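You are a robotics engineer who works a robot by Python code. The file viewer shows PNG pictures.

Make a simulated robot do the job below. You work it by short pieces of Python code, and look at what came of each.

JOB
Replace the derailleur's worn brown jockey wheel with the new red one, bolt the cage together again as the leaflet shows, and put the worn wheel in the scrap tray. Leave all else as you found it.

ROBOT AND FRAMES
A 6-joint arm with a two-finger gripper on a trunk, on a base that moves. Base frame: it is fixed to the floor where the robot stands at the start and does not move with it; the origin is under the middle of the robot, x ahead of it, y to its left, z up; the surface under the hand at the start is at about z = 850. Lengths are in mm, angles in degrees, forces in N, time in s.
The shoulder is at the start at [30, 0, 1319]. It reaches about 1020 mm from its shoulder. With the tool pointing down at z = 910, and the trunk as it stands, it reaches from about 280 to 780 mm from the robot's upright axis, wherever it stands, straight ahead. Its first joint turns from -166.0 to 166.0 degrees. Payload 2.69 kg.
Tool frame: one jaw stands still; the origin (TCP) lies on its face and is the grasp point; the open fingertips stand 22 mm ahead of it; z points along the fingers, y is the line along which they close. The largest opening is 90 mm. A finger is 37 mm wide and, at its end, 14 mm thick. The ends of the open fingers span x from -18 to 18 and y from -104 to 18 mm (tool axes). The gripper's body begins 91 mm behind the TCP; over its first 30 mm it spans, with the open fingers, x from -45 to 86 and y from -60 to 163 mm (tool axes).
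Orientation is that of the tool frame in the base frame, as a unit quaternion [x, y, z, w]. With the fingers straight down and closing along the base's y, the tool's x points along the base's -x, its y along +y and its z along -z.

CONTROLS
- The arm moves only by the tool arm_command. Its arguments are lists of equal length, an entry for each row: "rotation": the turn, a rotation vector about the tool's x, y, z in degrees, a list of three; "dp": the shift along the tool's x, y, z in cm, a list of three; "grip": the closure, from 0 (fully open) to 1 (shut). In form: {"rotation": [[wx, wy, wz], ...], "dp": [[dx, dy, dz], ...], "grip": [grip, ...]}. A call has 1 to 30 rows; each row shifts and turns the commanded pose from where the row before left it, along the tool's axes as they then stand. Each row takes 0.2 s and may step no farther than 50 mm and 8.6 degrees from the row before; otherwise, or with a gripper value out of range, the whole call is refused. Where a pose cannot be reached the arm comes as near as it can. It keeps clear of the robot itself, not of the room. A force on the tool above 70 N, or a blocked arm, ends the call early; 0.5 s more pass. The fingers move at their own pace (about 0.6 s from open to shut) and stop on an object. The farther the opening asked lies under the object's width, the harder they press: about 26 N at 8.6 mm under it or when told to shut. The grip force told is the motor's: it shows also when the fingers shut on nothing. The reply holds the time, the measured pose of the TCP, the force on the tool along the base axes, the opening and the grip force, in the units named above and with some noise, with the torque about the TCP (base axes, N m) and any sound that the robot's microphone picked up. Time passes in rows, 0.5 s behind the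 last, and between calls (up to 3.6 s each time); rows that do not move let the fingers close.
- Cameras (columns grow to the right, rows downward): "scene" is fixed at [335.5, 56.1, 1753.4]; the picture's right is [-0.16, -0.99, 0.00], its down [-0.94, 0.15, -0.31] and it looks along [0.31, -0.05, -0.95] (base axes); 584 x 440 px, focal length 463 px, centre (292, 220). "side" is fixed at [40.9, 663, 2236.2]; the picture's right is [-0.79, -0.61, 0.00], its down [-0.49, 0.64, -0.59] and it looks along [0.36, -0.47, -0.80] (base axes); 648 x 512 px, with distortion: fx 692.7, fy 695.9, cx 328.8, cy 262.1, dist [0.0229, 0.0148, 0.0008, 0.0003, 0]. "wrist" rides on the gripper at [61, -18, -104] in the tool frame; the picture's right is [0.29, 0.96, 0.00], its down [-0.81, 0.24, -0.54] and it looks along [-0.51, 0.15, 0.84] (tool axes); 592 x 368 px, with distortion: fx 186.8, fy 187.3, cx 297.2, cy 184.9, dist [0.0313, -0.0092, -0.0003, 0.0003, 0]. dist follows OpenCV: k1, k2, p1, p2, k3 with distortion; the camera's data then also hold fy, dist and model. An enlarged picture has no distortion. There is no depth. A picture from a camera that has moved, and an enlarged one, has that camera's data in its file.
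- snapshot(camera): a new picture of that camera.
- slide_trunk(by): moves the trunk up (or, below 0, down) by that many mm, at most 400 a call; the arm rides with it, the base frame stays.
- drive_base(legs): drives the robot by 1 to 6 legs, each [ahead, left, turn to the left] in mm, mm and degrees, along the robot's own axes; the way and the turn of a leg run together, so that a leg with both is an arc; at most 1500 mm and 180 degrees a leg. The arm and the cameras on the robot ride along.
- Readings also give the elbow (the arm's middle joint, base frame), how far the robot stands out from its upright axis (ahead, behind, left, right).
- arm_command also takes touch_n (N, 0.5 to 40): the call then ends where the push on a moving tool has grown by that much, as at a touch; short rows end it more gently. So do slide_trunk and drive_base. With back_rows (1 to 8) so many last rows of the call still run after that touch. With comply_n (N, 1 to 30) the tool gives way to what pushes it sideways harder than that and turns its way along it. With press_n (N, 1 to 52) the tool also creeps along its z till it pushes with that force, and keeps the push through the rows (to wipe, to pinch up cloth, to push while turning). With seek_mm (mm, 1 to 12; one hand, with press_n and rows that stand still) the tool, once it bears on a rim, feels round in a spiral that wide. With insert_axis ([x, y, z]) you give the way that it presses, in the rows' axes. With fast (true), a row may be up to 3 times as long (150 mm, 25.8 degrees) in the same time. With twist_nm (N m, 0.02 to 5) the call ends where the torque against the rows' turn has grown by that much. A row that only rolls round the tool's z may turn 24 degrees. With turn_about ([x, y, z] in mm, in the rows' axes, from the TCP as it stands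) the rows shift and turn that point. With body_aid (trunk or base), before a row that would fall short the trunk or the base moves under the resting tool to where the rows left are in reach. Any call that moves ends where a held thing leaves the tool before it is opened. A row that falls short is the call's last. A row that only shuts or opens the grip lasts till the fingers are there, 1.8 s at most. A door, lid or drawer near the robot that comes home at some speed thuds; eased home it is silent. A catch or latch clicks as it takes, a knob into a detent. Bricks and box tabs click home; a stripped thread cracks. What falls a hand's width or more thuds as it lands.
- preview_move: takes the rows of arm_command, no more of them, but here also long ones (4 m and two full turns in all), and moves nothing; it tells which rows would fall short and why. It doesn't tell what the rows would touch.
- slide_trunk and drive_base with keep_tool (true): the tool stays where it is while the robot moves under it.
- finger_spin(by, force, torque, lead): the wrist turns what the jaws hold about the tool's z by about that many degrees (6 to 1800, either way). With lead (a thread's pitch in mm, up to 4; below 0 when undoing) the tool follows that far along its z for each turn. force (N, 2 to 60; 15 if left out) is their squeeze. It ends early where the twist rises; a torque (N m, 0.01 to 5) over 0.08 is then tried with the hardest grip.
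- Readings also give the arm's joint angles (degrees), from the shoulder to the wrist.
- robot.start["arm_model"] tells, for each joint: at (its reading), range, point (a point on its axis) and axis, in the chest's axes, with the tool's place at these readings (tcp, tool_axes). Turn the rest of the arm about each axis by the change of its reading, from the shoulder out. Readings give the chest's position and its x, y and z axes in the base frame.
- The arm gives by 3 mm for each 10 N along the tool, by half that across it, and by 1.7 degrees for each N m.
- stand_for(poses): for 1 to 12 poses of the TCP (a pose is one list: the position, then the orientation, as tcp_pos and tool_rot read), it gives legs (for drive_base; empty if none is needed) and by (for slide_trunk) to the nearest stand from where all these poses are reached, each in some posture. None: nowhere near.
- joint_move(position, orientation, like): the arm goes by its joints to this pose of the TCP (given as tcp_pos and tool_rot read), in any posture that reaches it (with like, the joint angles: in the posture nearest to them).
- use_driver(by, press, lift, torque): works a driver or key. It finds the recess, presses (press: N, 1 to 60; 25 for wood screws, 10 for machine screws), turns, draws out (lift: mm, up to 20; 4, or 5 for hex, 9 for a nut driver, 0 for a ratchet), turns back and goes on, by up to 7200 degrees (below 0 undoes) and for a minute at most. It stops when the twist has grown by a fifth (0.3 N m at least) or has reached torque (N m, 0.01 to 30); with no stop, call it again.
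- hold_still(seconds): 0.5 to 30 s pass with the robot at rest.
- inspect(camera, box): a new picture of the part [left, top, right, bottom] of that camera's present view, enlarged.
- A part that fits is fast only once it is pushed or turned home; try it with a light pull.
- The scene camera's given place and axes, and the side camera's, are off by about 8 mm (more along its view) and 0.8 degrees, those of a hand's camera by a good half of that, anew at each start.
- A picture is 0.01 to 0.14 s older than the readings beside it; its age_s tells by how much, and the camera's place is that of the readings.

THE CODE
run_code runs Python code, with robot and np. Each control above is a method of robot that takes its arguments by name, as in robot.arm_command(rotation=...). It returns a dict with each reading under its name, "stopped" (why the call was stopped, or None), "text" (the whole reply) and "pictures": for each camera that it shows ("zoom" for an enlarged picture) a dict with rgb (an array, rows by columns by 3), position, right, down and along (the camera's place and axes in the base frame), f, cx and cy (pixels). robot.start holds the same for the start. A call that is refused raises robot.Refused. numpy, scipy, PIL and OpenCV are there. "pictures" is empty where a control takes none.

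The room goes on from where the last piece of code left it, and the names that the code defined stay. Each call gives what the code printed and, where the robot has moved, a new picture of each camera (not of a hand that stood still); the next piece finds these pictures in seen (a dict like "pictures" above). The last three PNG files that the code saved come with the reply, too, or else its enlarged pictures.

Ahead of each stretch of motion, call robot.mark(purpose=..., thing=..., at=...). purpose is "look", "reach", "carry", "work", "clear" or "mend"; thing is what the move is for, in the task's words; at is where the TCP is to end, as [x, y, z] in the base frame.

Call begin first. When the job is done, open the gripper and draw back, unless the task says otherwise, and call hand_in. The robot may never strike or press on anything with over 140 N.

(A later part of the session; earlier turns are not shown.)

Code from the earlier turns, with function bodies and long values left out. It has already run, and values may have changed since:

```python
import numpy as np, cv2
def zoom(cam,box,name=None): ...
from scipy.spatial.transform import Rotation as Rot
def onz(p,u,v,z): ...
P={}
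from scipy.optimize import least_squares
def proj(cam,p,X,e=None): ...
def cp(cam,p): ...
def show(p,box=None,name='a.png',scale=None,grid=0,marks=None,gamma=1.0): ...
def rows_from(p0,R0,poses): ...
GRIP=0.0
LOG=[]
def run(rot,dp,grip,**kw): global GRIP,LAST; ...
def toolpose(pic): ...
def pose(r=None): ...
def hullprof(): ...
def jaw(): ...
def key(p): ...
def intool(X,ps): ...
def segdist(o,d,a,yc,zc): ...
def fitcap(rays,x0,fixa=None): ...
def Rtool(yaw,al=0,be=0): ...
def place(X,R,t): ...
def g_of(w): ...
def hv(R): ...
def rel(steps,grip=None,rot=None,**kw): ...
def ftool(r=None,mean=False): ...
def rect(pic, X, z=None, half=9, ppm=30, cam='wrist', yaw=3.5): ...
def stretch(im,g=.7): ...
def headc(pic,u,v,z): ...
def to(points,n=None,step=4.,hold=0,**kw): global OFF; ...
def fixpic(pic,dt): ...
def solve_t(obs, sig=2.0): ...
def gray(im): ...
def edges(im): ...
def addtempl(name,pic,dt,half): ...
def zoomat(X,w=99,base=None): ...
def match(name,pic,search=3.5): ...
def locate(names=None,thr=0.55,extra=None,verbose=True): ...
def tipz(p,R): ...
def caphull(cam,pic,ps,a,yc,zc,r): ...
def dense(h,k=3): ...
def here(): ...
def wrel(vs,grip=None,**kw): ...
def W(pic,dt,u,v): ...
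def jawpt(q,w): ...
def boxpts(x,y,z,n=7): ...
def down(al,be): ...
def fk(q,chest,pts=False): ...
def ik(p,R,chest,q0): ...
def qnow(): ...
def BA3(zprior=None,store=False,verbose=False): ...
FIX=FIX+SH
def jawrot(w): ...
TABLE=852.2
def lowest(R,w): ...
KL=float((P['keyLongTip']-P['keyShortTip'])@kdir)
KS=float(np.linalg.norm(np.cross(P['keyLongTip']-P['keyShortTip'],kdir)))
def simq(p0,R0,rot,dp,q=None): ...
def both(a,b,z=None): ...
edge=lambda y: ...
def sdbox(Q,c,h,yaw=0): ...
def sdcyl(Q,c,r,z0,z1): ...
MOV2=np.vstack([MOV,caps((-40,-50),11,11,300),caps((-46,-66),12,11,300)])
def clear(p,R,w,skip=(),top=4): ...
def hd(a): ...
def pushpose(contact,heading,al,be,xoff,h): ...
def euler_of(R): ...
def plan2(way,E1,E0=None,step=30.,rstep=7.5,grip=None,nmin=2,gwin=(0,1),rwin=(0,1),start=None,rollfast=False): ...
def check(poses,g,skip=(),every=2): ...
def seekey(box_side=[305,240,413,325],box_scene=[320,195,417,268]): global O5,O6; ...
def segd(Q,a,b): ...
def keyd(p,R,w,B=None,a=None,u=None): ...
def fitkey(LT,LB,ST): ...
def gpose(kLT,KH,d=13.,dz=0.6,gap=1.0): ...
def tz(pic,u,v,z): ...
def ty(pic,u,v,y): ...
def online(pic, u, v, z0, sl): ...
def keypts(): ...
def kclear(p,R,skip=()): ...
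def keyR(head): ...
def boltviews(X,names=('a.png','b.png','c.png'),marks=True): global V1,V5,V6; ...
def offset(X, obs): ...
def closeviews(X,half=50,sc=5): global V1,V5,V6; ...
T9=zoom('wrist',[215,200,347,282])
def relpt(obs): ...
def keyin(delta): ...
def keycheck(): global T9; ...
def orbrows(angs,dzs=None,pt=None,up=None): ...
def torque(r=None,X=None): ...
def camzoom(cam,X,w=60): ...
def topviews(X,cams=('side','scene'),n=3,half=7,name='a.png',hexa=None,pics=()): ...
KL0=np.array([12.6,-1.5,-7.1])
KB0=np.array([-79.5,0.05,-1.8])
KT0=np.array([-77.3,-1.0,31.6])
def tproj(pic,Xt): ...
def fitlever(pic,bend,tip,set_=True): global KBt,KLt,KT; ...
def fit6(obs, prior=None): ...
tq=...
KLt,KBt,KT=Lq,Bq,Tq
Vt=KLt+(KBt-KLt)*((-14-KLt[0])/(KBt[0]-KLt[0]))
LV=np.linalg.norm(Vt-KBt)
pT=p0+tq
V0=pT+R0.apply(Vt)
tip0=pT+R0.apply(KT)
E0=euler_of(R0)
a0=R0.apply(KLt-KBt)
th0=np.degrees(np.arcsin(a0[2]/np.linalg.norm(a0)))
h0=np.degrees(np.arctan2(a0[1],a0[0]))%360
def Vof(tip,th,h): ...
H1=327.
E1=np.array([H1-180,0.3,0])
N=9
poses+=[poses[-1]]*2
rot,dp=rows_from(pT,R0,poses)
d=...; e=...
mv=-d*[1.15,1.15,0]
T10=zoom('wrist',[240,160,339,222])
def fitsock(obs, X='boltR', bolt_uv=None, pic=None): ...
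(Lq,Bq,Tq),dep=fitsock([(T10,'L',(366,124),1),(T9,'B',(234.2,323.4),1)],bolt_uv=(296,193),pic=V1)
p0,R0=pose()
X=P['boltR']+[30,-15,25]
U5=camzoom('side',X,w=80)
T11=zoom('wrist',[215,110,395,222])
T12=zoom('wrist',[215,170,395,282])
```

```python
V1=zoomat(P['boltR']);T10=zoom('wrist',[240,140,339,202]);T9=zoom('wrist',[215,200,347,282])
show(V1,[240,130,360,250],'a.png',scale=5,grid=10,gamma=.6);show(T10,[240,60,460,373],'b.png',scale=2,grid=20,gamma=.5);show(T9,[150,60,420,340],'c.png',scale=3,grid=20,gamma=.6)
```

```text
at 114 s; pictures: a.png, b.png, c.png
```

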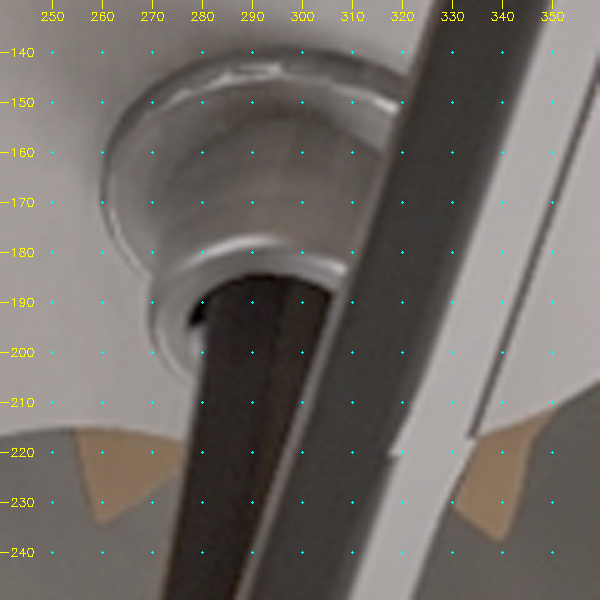

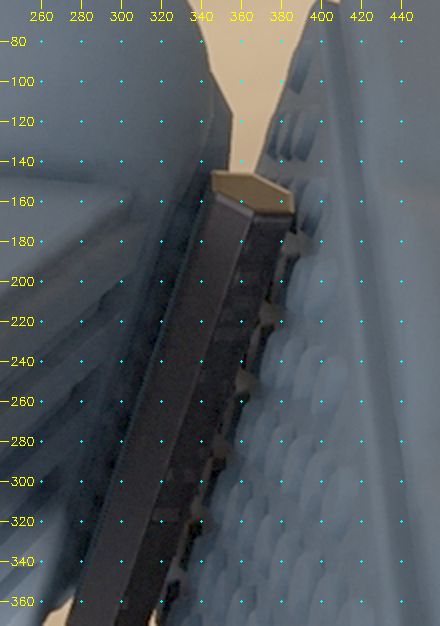

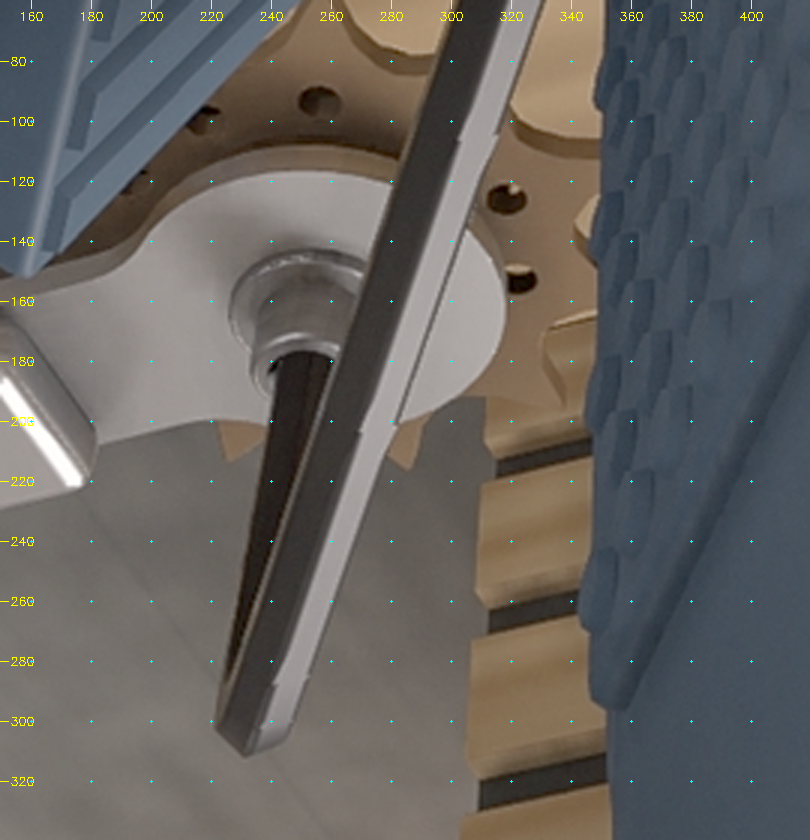

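```python
def fitsock(obs,bolt_uv,pic,dep0=2.6,wdep=1.0):
    C=np.array([-35,-1,-4.])
    def mk(v): return [C+v[3:6]+Rot.from_rotvec(np.radians(v[:3])).apply(Q-C) for Q in (KL0,KB0,KT0)]
    def f(v):
        K=dict(zip('LBT',mk(v)));out=[];u=(K['B']-K['T'])/KS
        for pc,n,uv,w in obs: out+=list((tproj(pc,K[n])-np.array(uv,float))*w)
        S=K['T']+u*v[6]
        out+=list(tproj(pic,S)-bolt_uv)
        pr,Rr=toolpose(pic)
        return np.r_[out,0.02*v[:6],wdep*(v[6]-dep0),0.7*(S-intool(P['boltR'],(pr,Rr)))]
    s=least_squares(f,np.zeros(7));print(s.x.round(1),s.fun[:6].round(1),s.fun[-3:].round(1));return mk(s.x),s.x[6]
(Lq,Bq,Tq),dep=fitsock([(T10,'L',(365.5,156),1),(T9,'B',(231.7,310.4),1)],bolt_uv=(294,194),pic=V1)
print(Lq,Bq,Tq,dep,'droop',np.degrees(np.arctan2(Lq[2]-Bq[2],Lq[0]-Bq[0])))
p0,R0=pose()
robot.mark(purpose='reach',thing='hex key',at=(p0+R0.apply([-30,0,3])).tolist())
r=rel([[-2,0,0],[-5,0,.3],[-6,0,.5],[-6,0,.6],[-6,0,.6],[-5,0,.5],[0,0,0],[0,0,0]],grip=g_of(3.3))
U5b=camzoom('side',X,w=80)
show({'rgb':np.hstack([U5['rgb'][40:450,200:450],U5b['rgb'][40:450,200:450]])},None,'a.png',scale=2,grid=20,gamma=.65)
T11=zoom('wrist',[235,90,395,190]);show(T11,None,'b.png',scale=2,grid=20,gamma=.6)
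T12=zoom('wrist',[215,170,375,270]);show(T12,None,'c.png',scale=2,grid=20,gamma=.6)
```

```text
[-2.7 -7.6  1.1 -0.5 -1.9  0.6  2.7] [ 0. -0. -0.  0.  0. -0.] [-0.2 -0.1 -0.2]
[12.1 -2.5 -0.2] [-79.9  -2.7  -7.1] [-82.1  -2.1  26.3] 2.71091861369221 droop 4.293853056717325
t 115.7 tcp [601.3, -96.4, 946.5] yaw 147.0 lean [-0.46, -0.34] F [-0.5, -0.5, -0.8] M [0.02, -0.01, -0.03] w 3.0 gf 0.0 j7 -153.0 stop: None
    ['mean force: [0.23, -0.38, 0.1]', "joints allow a turn about the tool's z of: [320.0, -20.0]"]
at 116 s; pictures: scene, wrist, side, a.png, b.png, c.png
```

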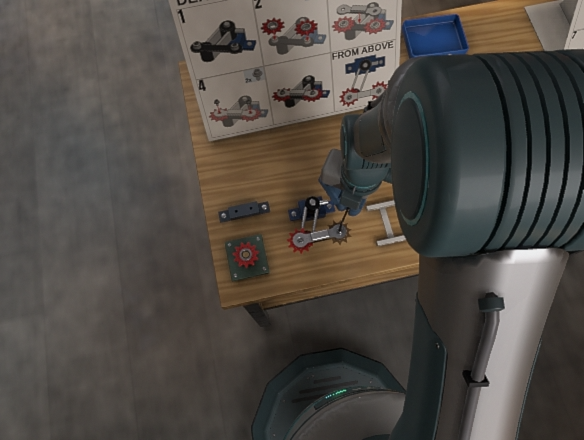

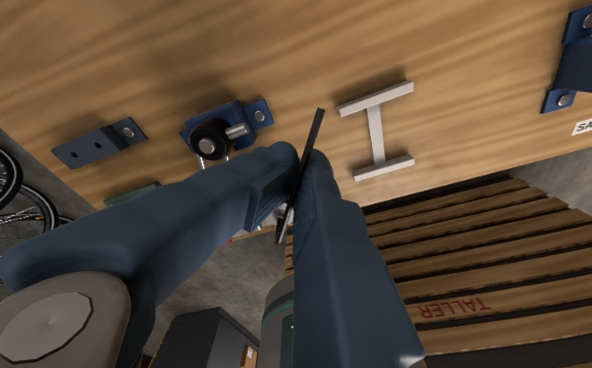

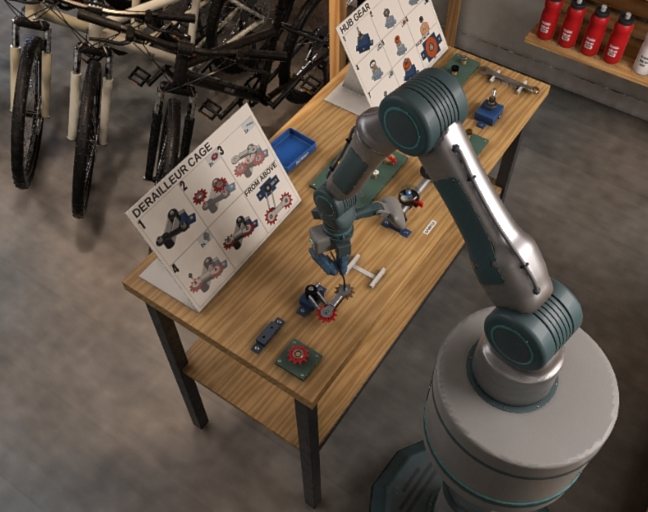

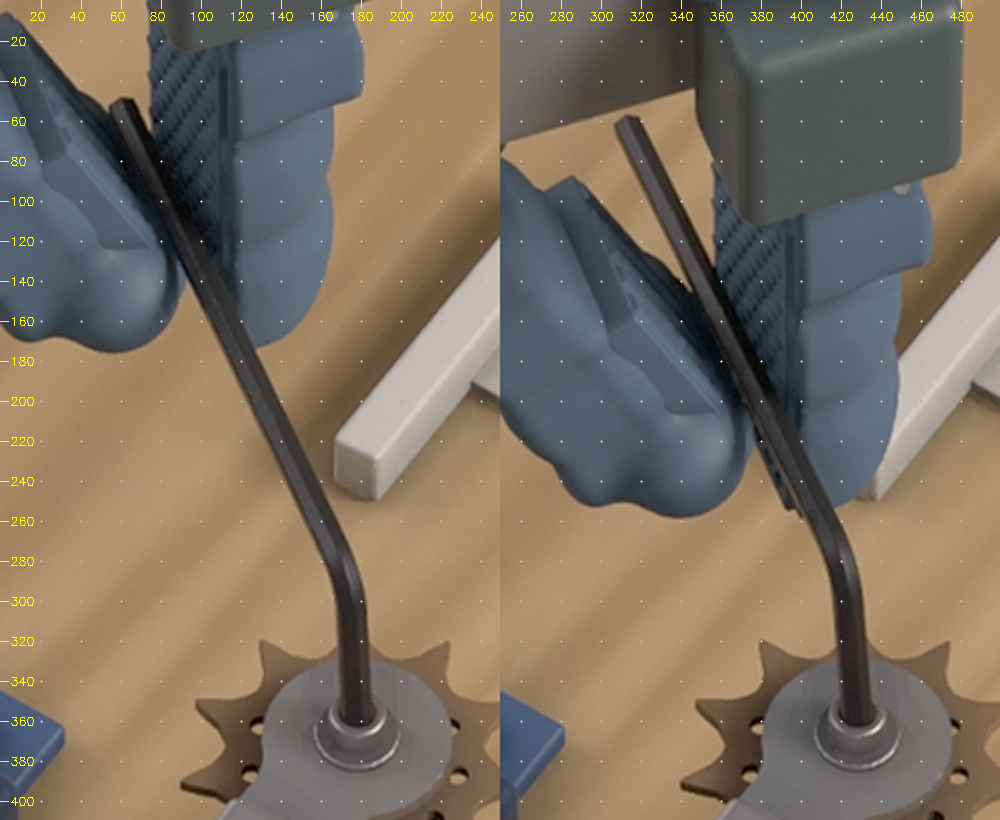

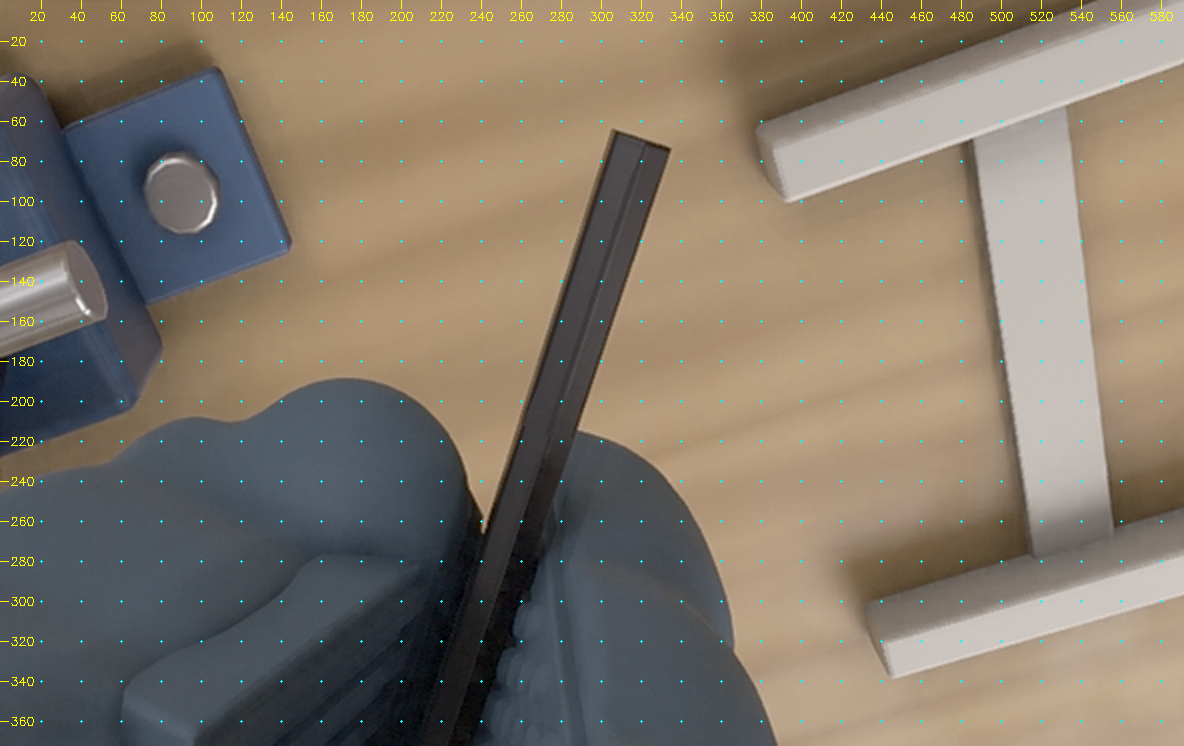

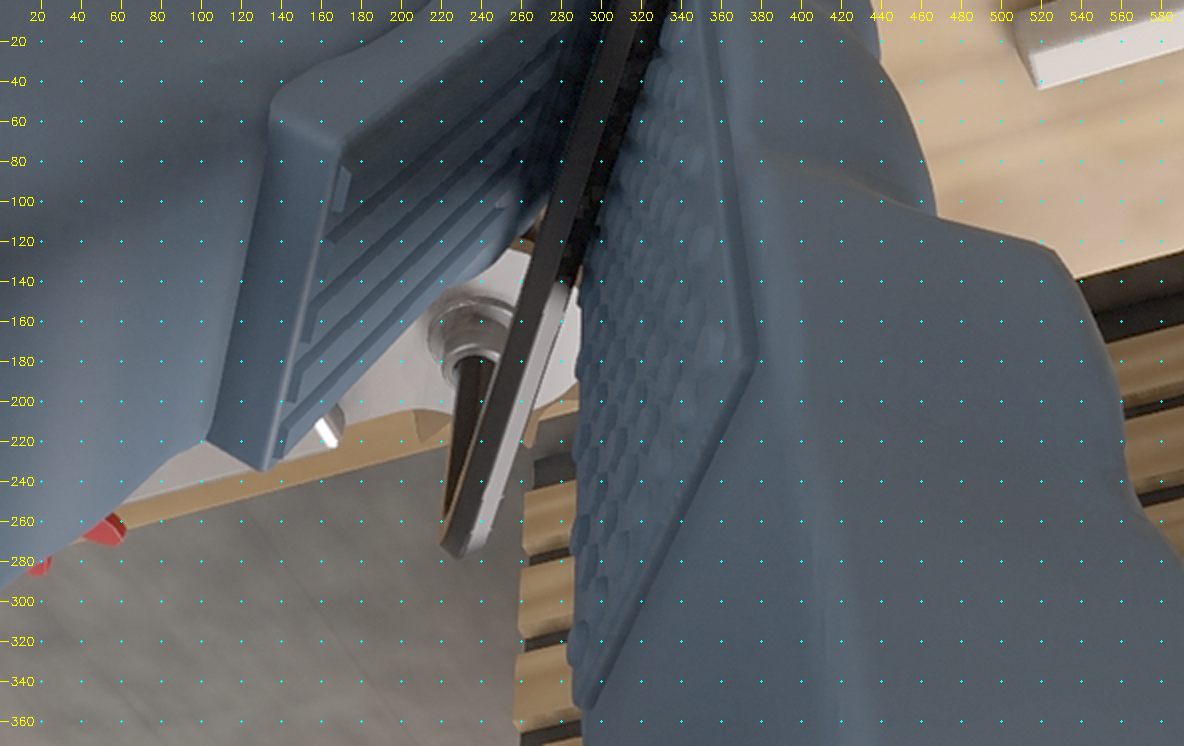

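```python
def fitworld(obs,X=None,h0=327,dep=2.6,verbose=True,free=False):
    # key standing in a socket: heading, droop, roll; obs: (cam,pic,name,uv,weight); wrist pictures get a shift of their own
    X=P['boltR'] if X is None else X
    def mk(v):
        Rk=Rot.from_euler('z',v[0],degrees=True)*Rot.from_euler('y',v[1],degrees=True)*Rot.from_euler('x',v[2],degrees=True)
        S=X+np.array([v[7],v[8],0]);T=S+Rk.apply([0,0,-v[3]]);B=T+Rk.apply([0,0,KS]);return dict(T=T,B=B,L=B+Rk.apply([KL,0,0]),S=X),Rk
    def f(v):
        K,_=mk(v);out=[]
        for cam,pic,n,uv,w in obs:
            Q=K[n] if n in K else P[n]
            out+=list((proj(cam,fixpic(pic,v[4:7]) if cam=='wrist' else pic,Q)-np.array(uv,float))*w)
        return np.r_[out,(v[3]-dep)*(0.1 if free else 2),0.3*v[4:7],0.05*v[2],(0.1 if free else 4)*v[7:9]]
    s=least_squares(f,[h0,5,0,dep,0,0,0,0,0])
    if verbose: print('head,droop,roll,depth',s.x[:4].round(1),'shift',s.x[4:7].round(1),'off',s.x[7:].round(1),'res',s.fun[:2*len(obs)].round(1))
    return mk(s.x)+(s.x,)
K,Rk,v=fitworld([('wrist',T11,'L',(320,70),1),('wrist',T12,'B',(229.7,277),1),('wrist',T12,'S',(238,184.5),1),('side',U5b,'L',(263,101),1)])
p0,R0=pose();pT=p0+v[4:7]
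print({n:intool(K[n],(pT,R0)).round(1) for n in 'LBT'},pT)
```

```text
head,droop,roll,depth [327.    6.8  -1.1   2.8] shift [-1.3  1.5 -0.6] off [ 0.5 -0.3] res [-0.2  0.1 -0.2  1.   0.6 -1.5  0.7  1.2]
{'L': array([44.4, -2.1,  1.5]), 'B': array([-47.2,  -1.8,  -9.4]), 'T': array([-51.1,  -1.5,  24. ])} [602.1 -95.9 945.9]
at 116 s; pictures: none, as the robot has not moved
```

```python
R1=Rtool(147.0,-0.5,-8);p1=place(K['B'],R1,[-30,-2.2,-6.5]);print(p1,clear(p1,R1,3,(),3))
rot,dp,g,poses=plan2([p1],[147.0,-0.5,-8],start=(pT,R0),step=4,rstep=2,rwin=(.2,1))
print([round(float(intool(K['B']+Rk.apply([s,0,0]),ps)[2]),1) for ps in poses for s in [13.6-intool(K['B'],ps)[0]]])
robot.mark(purpose='reach',thing='hex key',at=p1.tolist())
r=run(list(rot)+[[0,0,0]]*3,list(dp)+[[0,0,0]]*3,[GRIP]*(len(rot)+3))
U5c=camzoom('side',X,w=80)
show({'rgb':np.hstack([U5b['rgb'][40:450,200:450],U5c['rgb'][40:450,200:450]])},None,'a.png',scale=2,grid=20,gamma=.65)
T11=zoom('wrist',[235,40,395,140]);show(T11,None,'b.png',scale=2,grid=20,gamma=.6)
T12=zoom('wrist',[215,160,375,260]);show(T12,None,'c.png',scale=2,grid=20,gamma=.6)
```

```text
[586.7 -86.  944.7] [(7.6, 'fix', 'discR'), (10.6, 'fix', 'headR'), (10.7, 'fix', 'wheelR')]
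[-2.7, -3.5, -4.6, -5.7, -6.7, -7.4]
t 117.6 tcp [585.3, -85.8, 944.9] yaw 146.9 lean [-6.6, 5.06] F [-0.7, 0.1, 0.2] M [0.02, 0.01, 0.0] w 3.0 gf 0.1 j7 -162.0 stop: None
    ['mean force: [-0.02, -0.13, -0.28]', "joints allow a turn about the tool's z of: [330.0, -10.0]"]
at 118 s; pictures: scene, wrist, side, a.png, b.png, c.png
```

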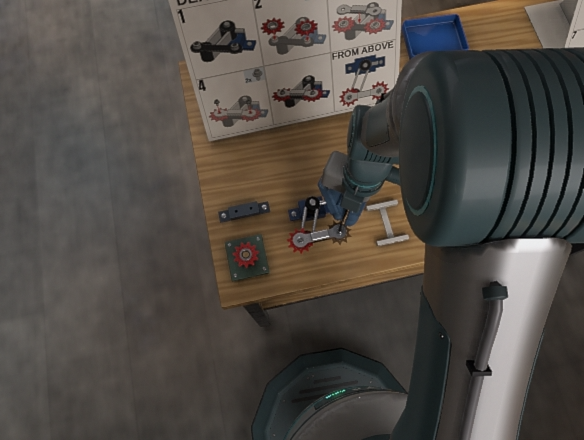

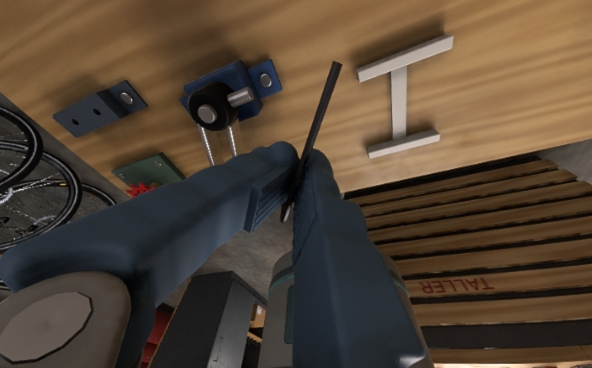

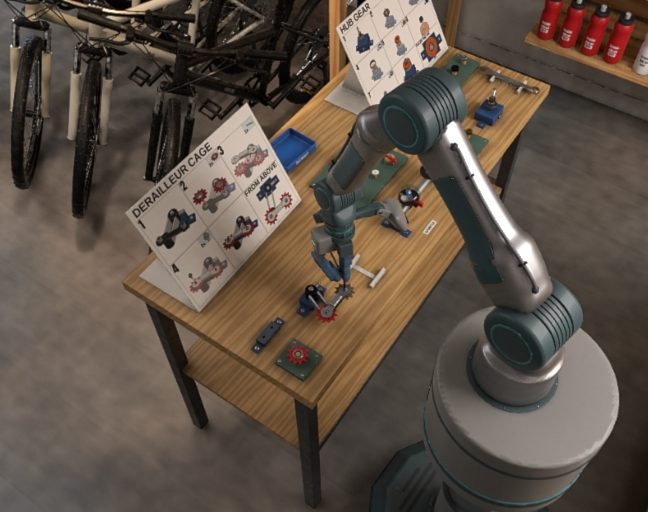

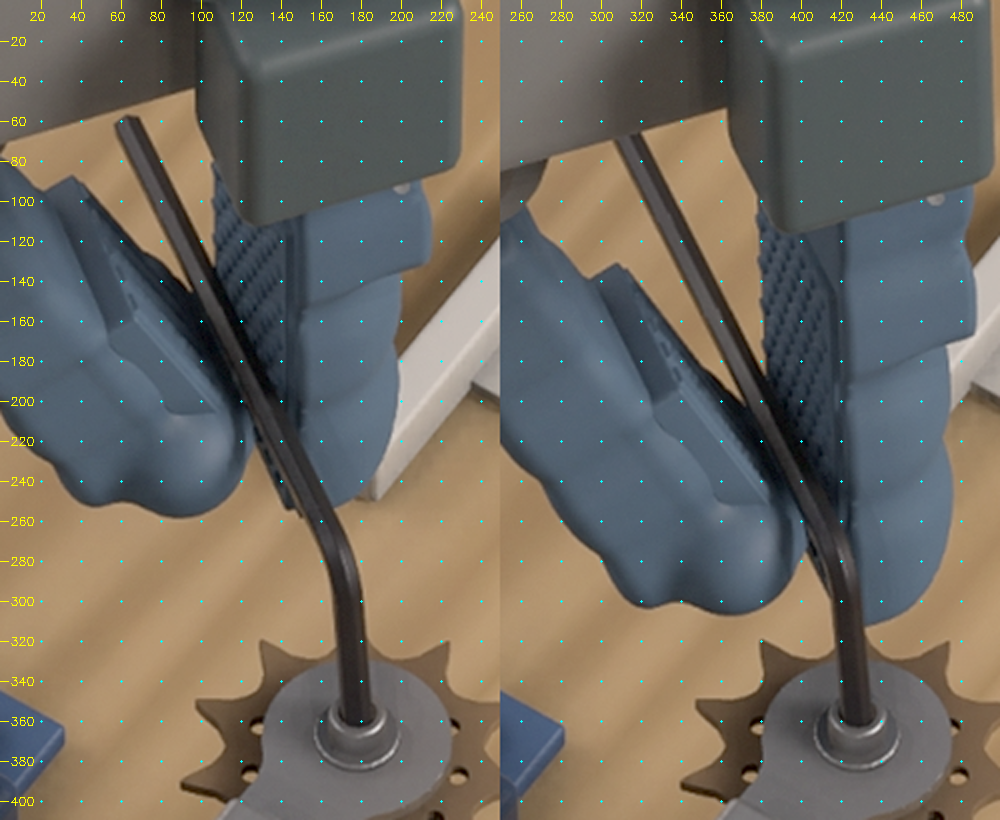

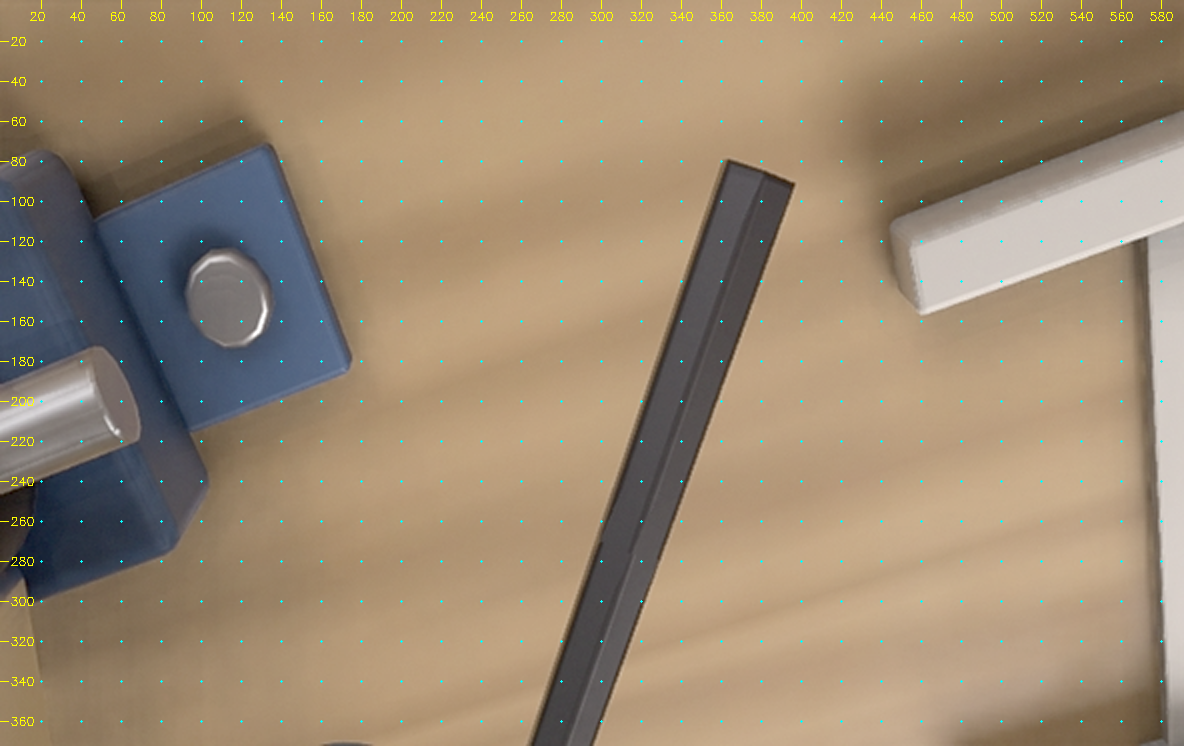

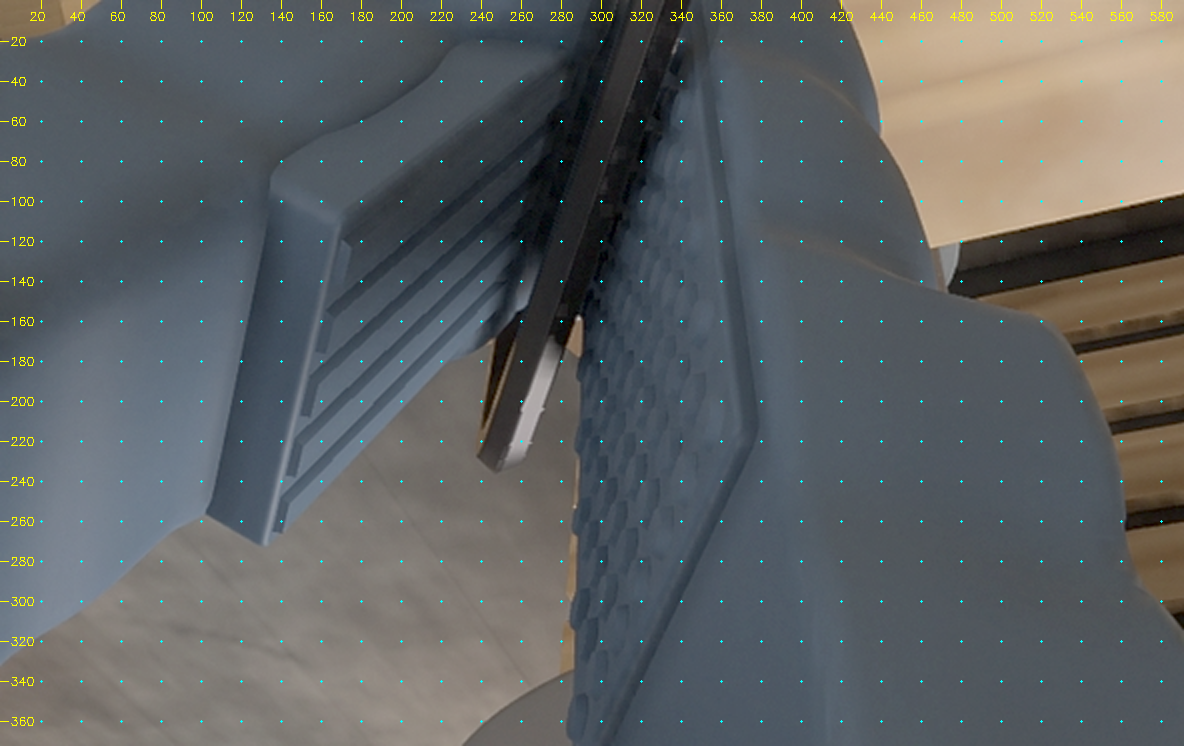

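```python
def fitshift(obs):
    f=lambda t:np.r_[np.concatenate([(proj('wrist',fixpic(p,t),Xw)-np.array(uv,float)) for p,Xw,uv in obs]),0.5*t]
    s=least_squares(f,np.zeros(3));return s.x,s.fun[:-3].round(1)
t,e=fitshift([(T11,K['L'],(380,85)),(T12,K['B'],(247.7,234))]);print(t,e)
p0,R0=pose();pT=p0+t;print({n:intool(K[n],(pT,R0)).round(1) for n in 'LBT'})
kW=dict(K);kWR=Rk
def keydW(p,R,w):
    Q=p+R.apply(np.vstack([FIX,jawpt(MOV2,w)]))
    return round(min(segd(Q,kW['B'],kW['L']).min(),segd(Q,kW['B'],kW['T']).min())-2.1,1)
X0,ZB=9.0,-4.0
def gripR(Rk):
    a=Rk.apply([1,0,0]);u=Rk.apply([0,0,-1.]);return Rot.from_matrix(np.column_stack([-a,np.cross(u,-a),u]))
Rg=gripR(Rk);Eg=euler_of(Rg);print(Eg)
pg=place(K['B'],Rg,[X0,-2.5,ZB]);pre=place(K['B'],Rg,[X0,-5.0,29])
yv=R0.apply([0,1,0])
# stage 1: open and lift straight; stage 2: turn above the key
up1=pT+yv*2.2+R0.apply([0,0,-14]);up2=pT+yv*2.2+R0.apply([-6,0,-36])
mid=(up2+pre)/2+[0,0,8]
rot,dp,g,poses=plan2([pT+yv*1.8+R0.apply([0,0,-3]),up1,up2,mid,pre],Eg,start=(pT,R0),step=12,rstep=8.5,grip=g_of(13),gwin=(0,.08),rwin=[(.42,1),(.42,1),(.42,1)])
print(len(rot),[keydW(p,R,90*(1-gg)) for (p,R),gg in zip(poses,g)])
check(poses,g)
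```

```text
[-1.5  1.5 -0.2] [ 0.3  0.2 -0.5 -0.2]
{'L': array([63.7, -3.6, -8.8]), 'B': array([-28.5,  -3.3,  -6.6]), 'T': array([-27.7,  -2.3,  26.9])}
[-32.9  -1.1   6.8]
45 [np.float64(1.3), np.float64(1.9), np.float64(2.6), np.float64(2.7), np.float64(2.6), np.float64(2.8), np.float64(3.1), np.float64(3.1), np.float64(2.9), np.float64(3.1), np.float64(3.2), np.float64(2.9), np.float64(3.0), np.float64(3.2), np.float64(2.9), np.float64(2.9), np.float64(3.0), np.float64(2.9), np.float64(3.1), np.float64(2.0), np.float64(-0.9), np.float64(-0.5), np.float64(0.7), np.float64(2.2), np.float64(2.8), np.float64(3.6), np.float64(4.7), np.float64(6.2), np.float64(8.1), np.float64(10.1), np.float64(11.7), np.float64(12.6), np.float64(13.1), np.float64(12.5), np.float64(12.0), np.float64(11.5), np.float64(11.1), np.float64(10.8), np.float64(10.5), np.float64(10.2), np.float64(9.8), np.float64(8.9), np.float64(8.1), np.float64(7.6), np.float64(7.2)]
rows 45 clear (8.2, 'fix', 'discR', 0) ik err 0.0 end q [  5.5  34.3 119.    4.   33.5  23.9] min|j6| 24.0 max dq [ 0.6  0.7  1.   2.1  1.5 10.6]
at 118 s; pictures: none, as the robot has not moved
```

```python
up2=pT+yv*2.2+R0.apply([-2,0,-34]);up3=up2+(pre-up2)*.25+[0,0,7];mid=up2+(pre-up2)*.7+[0,0,7]
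rotA,dpA,gA,posesA=plan2([pT+yv*1.8+R0.apply([0,0,-3]),up1,up2],euler_of(R0),start=(pT,R0),step=8,grip=g_of(13),gwin=(0,.15))
GR=GRIP;GRIP=gA[-1]
rotB,dpB,gB,posesB=plan2([up3,mid,pre],Eg,start=(up2,R0),step=12,rstep=8.55);GRIP=GR
poses=posesA+posesB;g=gA+gB
kd=[keydW(p,R,90*(1-gg)) for (p,R),gg in zip(poses,g)];print(len(poses),np.array(kd))
assert min(kd[1:])>1.5
robot.mark(purpose='reach',thing='hex key',at=pg.tolist())
r=run(list(rotA)+list(rotB),list(dpA)+list(dpB),g)
p0,R0=pose()
KPw=np.vstack([np.linspace(kW['L'],kW['B'],24),np.linspace(kW['B'],kW['T'],9)])
W1=zoom('wrist',[240,120,360,195]);show(W1,None,'a.png',scale=2,grid=20,gamma=.6,marks=[(proj('wrist',W1,KPw),(0,255,0)),(proj('wrist',W1,P['boltR']),(255,0,0))])
W2=zoom('wrist',[225,185,345,260]);show(W2,None,'b.png',scale=2,grid=20,gamma=.6,marks=[(proj('wrist',W2,KPw),(0,255,0))])
pt,Rt,tt=locate()
```

```text
32 [ 2.6  2.9  3.1  2.9  3.1  5.4  5.7  5.7  6.3  7.1  7.8  8.1  8.3  8.6  9.1  9.7 10.7 11.6 11.8 12.  11.4 10.6 10.2 10.   9.8  9.6  9.5  9.   8.3
  7.7  7.4  7.2]
t 124.7 tcp [577.9, -71.0, 982.1] yaw -32.5 lean [-6.61, 2.65] F [0.8, -0.8, -0.3] M [-0.02, -0.03, -0.01] w 12.8 gf 0.0 j7 24.3 stop: None
    ["joints allow a turn about the tool's z of: [140.0, -190.0]"]
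fix [ 1.7 -1.1 -0.5] [('pivot', 0.67), ('boltL', 0.58), ('peg', 0.57), ('holeA', 0.9), ('holeB', 0.92), ('hldR', 0.78), ('g2', 0.79), ('g1', 0.69), ('g3', 0.79)] [2.6 1.1 7.2 0.9 0.7 0.2 0.4 1.9 1.3]
at 125 s; pictures: scene, wrist, side, a.png, b.png
```

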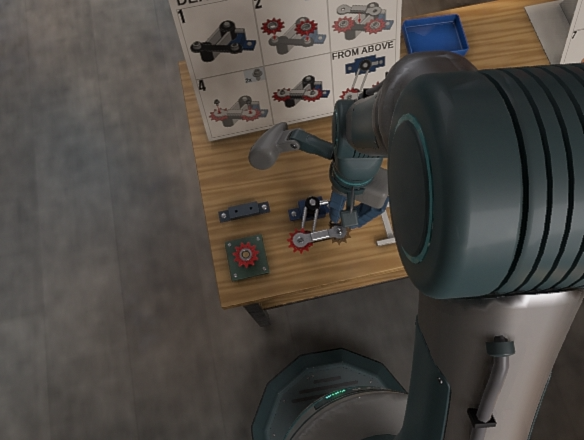

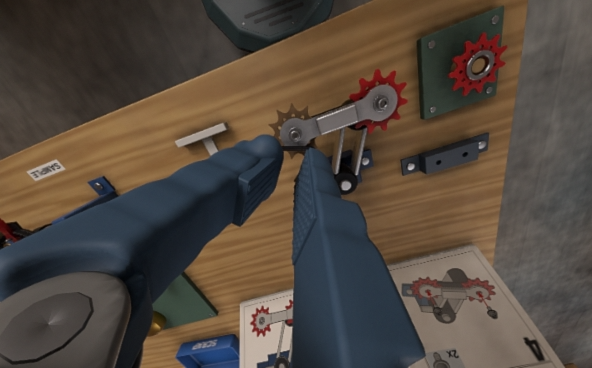

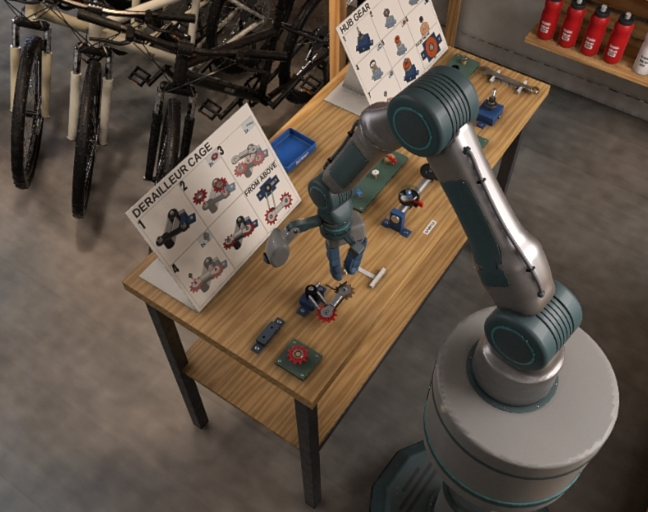

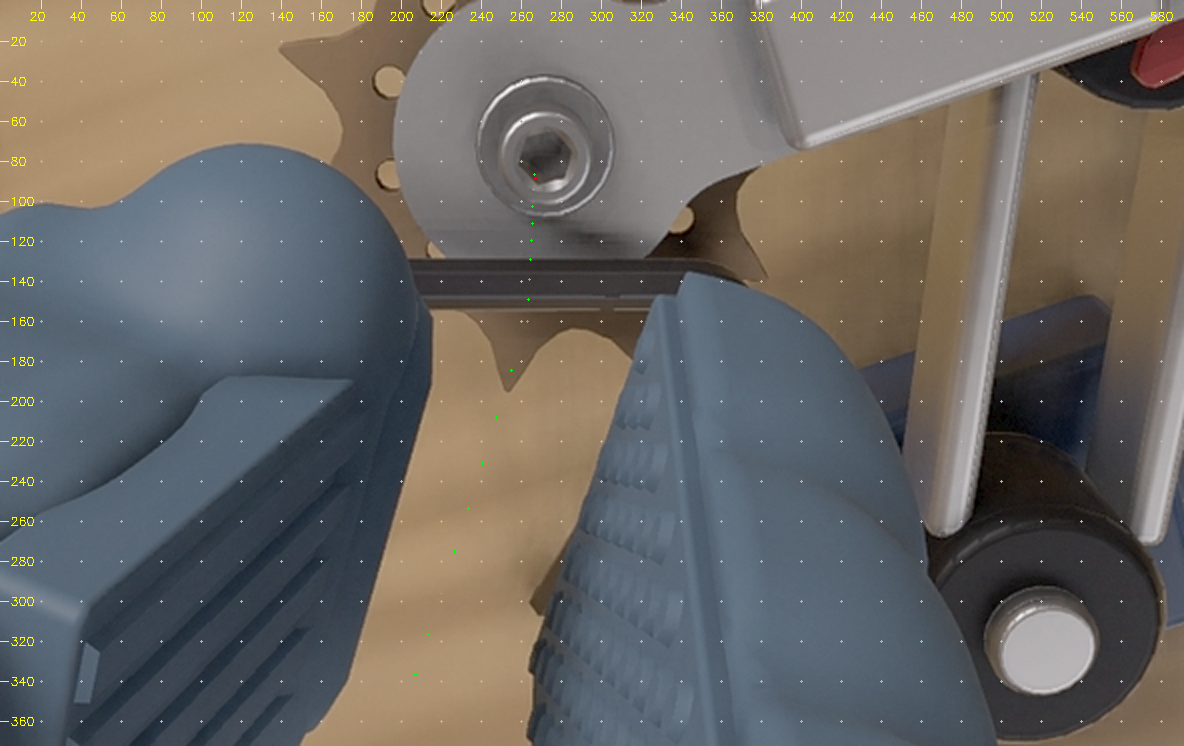

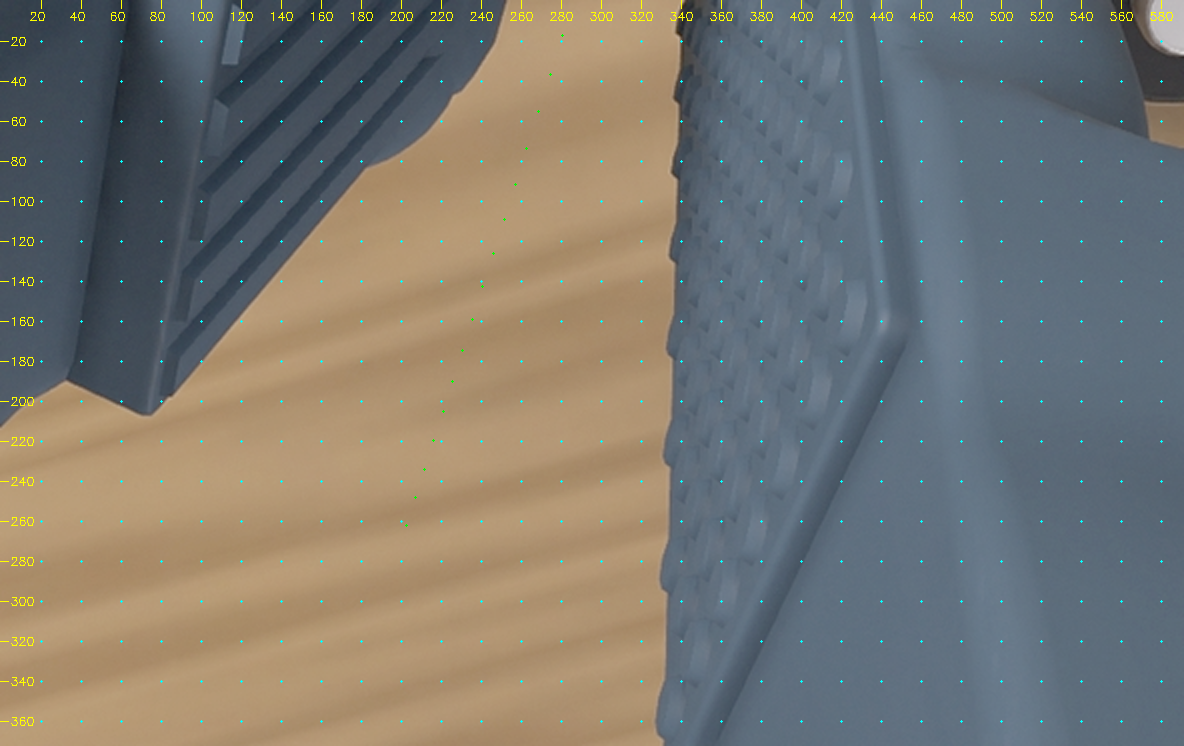

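```python
print(LOG[-2]['text'][-400:]);print(LOG[-1]['text'][-300:])
X=P['boltR']+[10,0,-15]
U5=camzoom('side',X,w=90);U6=camzoom('scene',X,w=90)
show(U5,None,'a.png',scale=2,grid=20,gamma=.65);show(U6,None,'b.png',scale=2,grid=20,gamma=.65)
W1=zoom('wrist',[240,85,400,185]);show(W1,None,'c.png',scale=2,grid=20,gamma=.6)
```

```text
_force: 0.0
joint angles: [4.6, 33.2, 0.0, 119.7, 1.9, 33.2, 17.5]
elbow: [395.4, -60.4, 1540.5]
joints allow a turn about the tool's z of: [150.0, -190.0]
trunk travel left (down, up): [-289.0, 251.0]
robot x, y, heading: [111.1, -41.2, 0.2]
stands out: [584.0, 270.0, 270.0, 270.0]
chest position: [114.1, -39.7, 1221.0]
chest axes: [[1.0, 0.0, -0.0029], [0.0, 1.0, 0.0001], [0.0029, -0.0001, 1.0]]
nts allow a turn about the tool's z of: [140.0, -190.0]
trunk travel left (down, up): [-289.0, 251.0]
robot x, y, heading: [111.1, -41.2, 0.2]
stands out: [603.0, 270.0, 270.0, 270.0]
chest position: [114.2, -39.8, 1220.9]
chest axes: [[1.0, 0.0, -0.0031], [0.0, 1.0, 0.0002], [0.0031, -0.0002, 1.0]]
at 125 s; pictures: a.png, b.png, c.png
```

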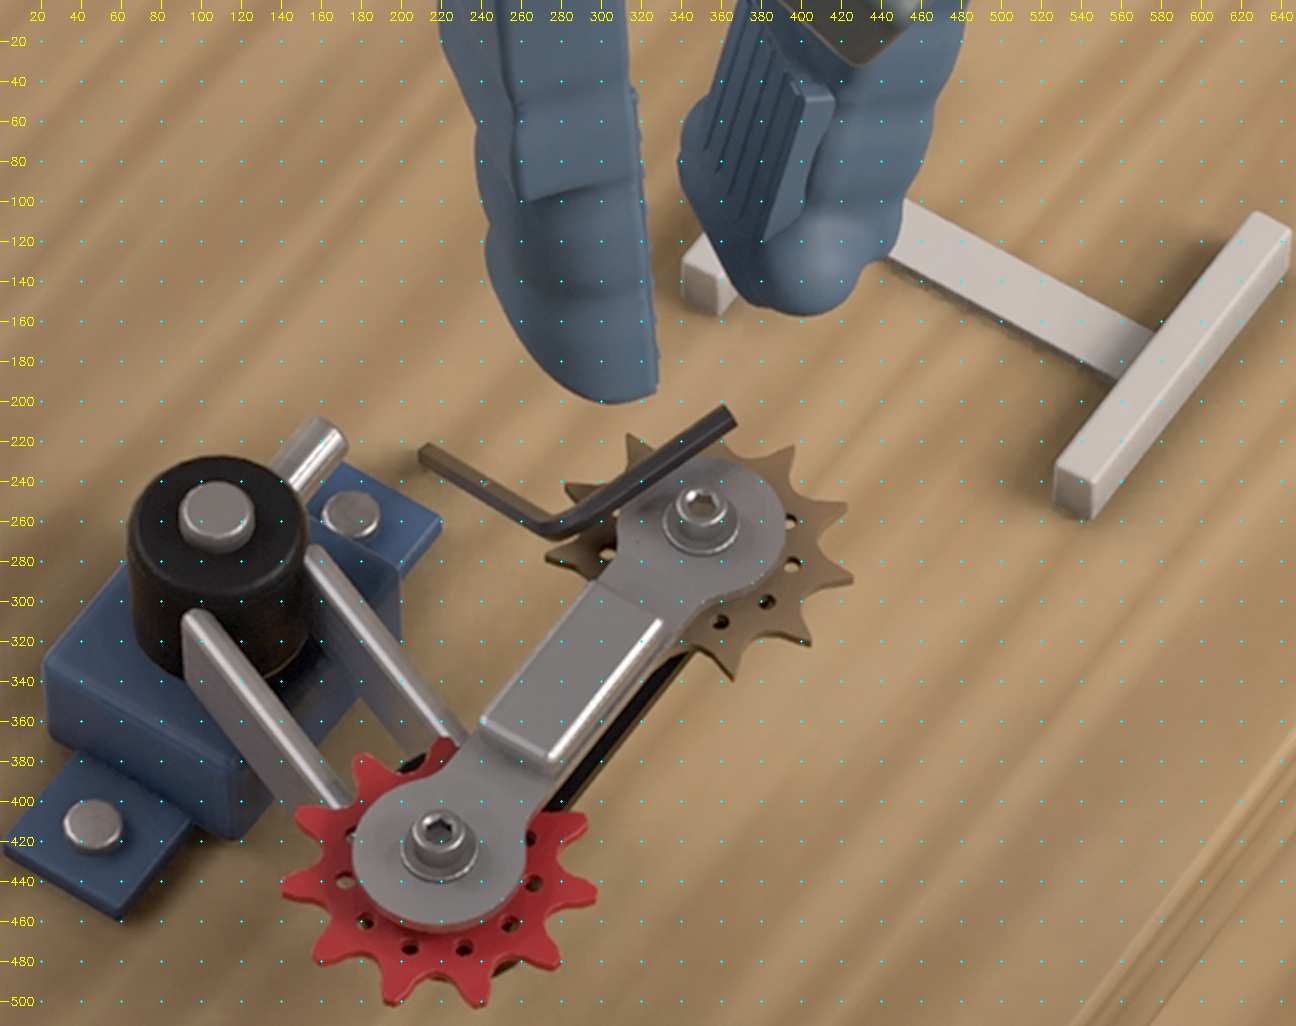

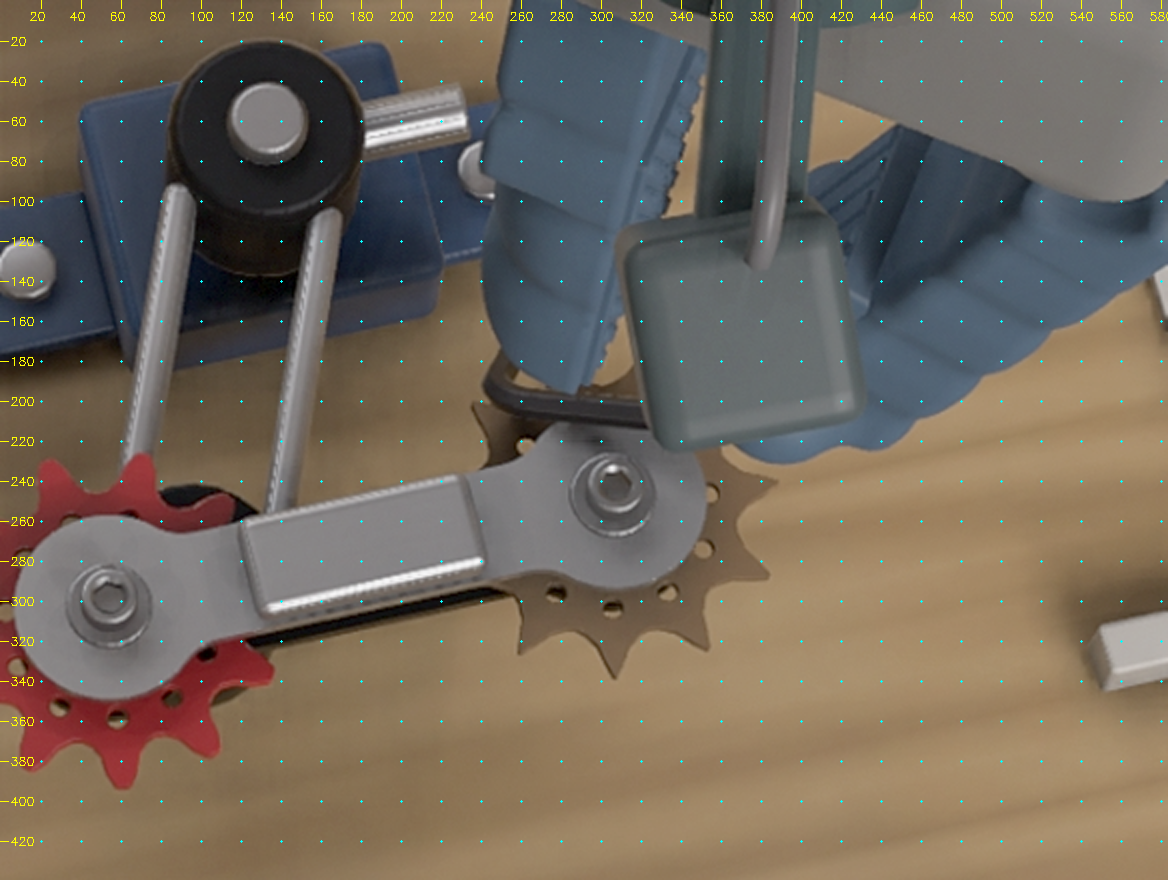

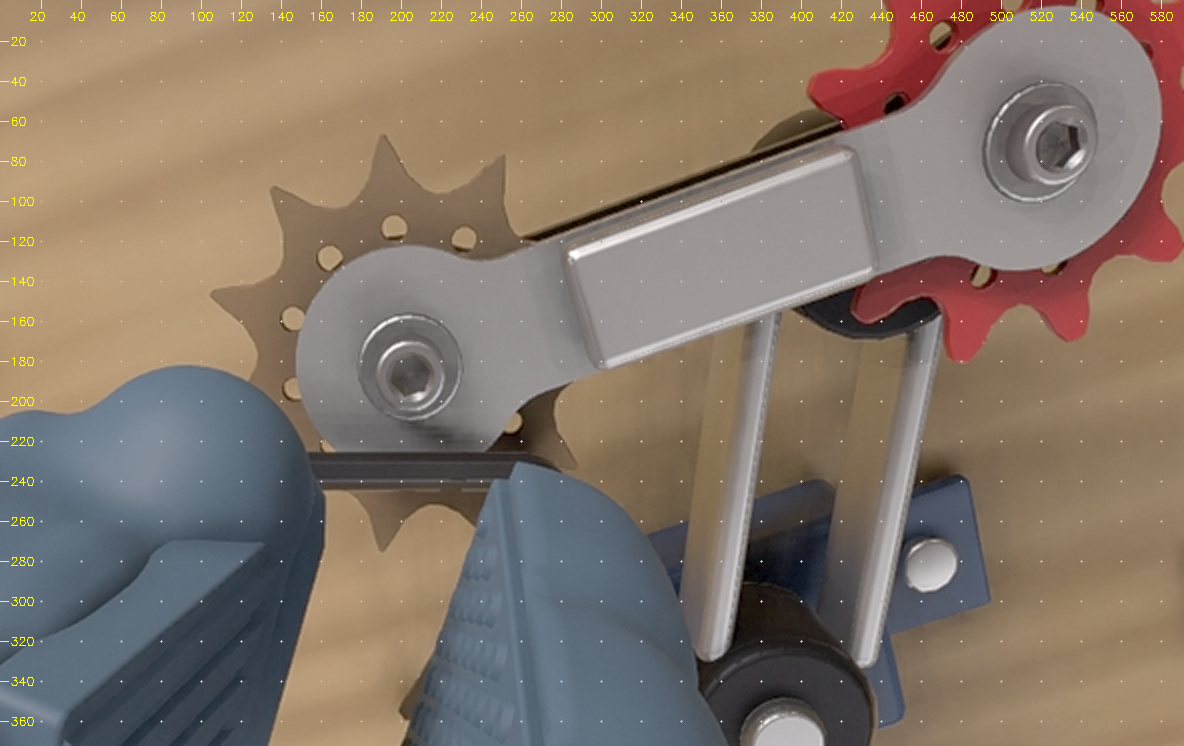

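```python
Y5=camzoom('side',P['boltR']+[25,0,-15],w=50);show(Y5,None,'a.png',scale=2,grid=20,gamma=.65)
Y1=zoom('wrist',[255,135,354,197]);show(Y1,None,'b.png',scale=2,grid=20,gamma=.6)
Y6=camzoom('scene',P['boltR']+[15,5,-5],w=50);show(Y6,None,'c.png',scale=2,grid=20,gamma=.6)
print(onz(cp('side',U5),211,225,TABLE+2))
```

```text
[632.  -86.3 854.2]
at 125 s; pictures: a.png, b.png, c.png
```

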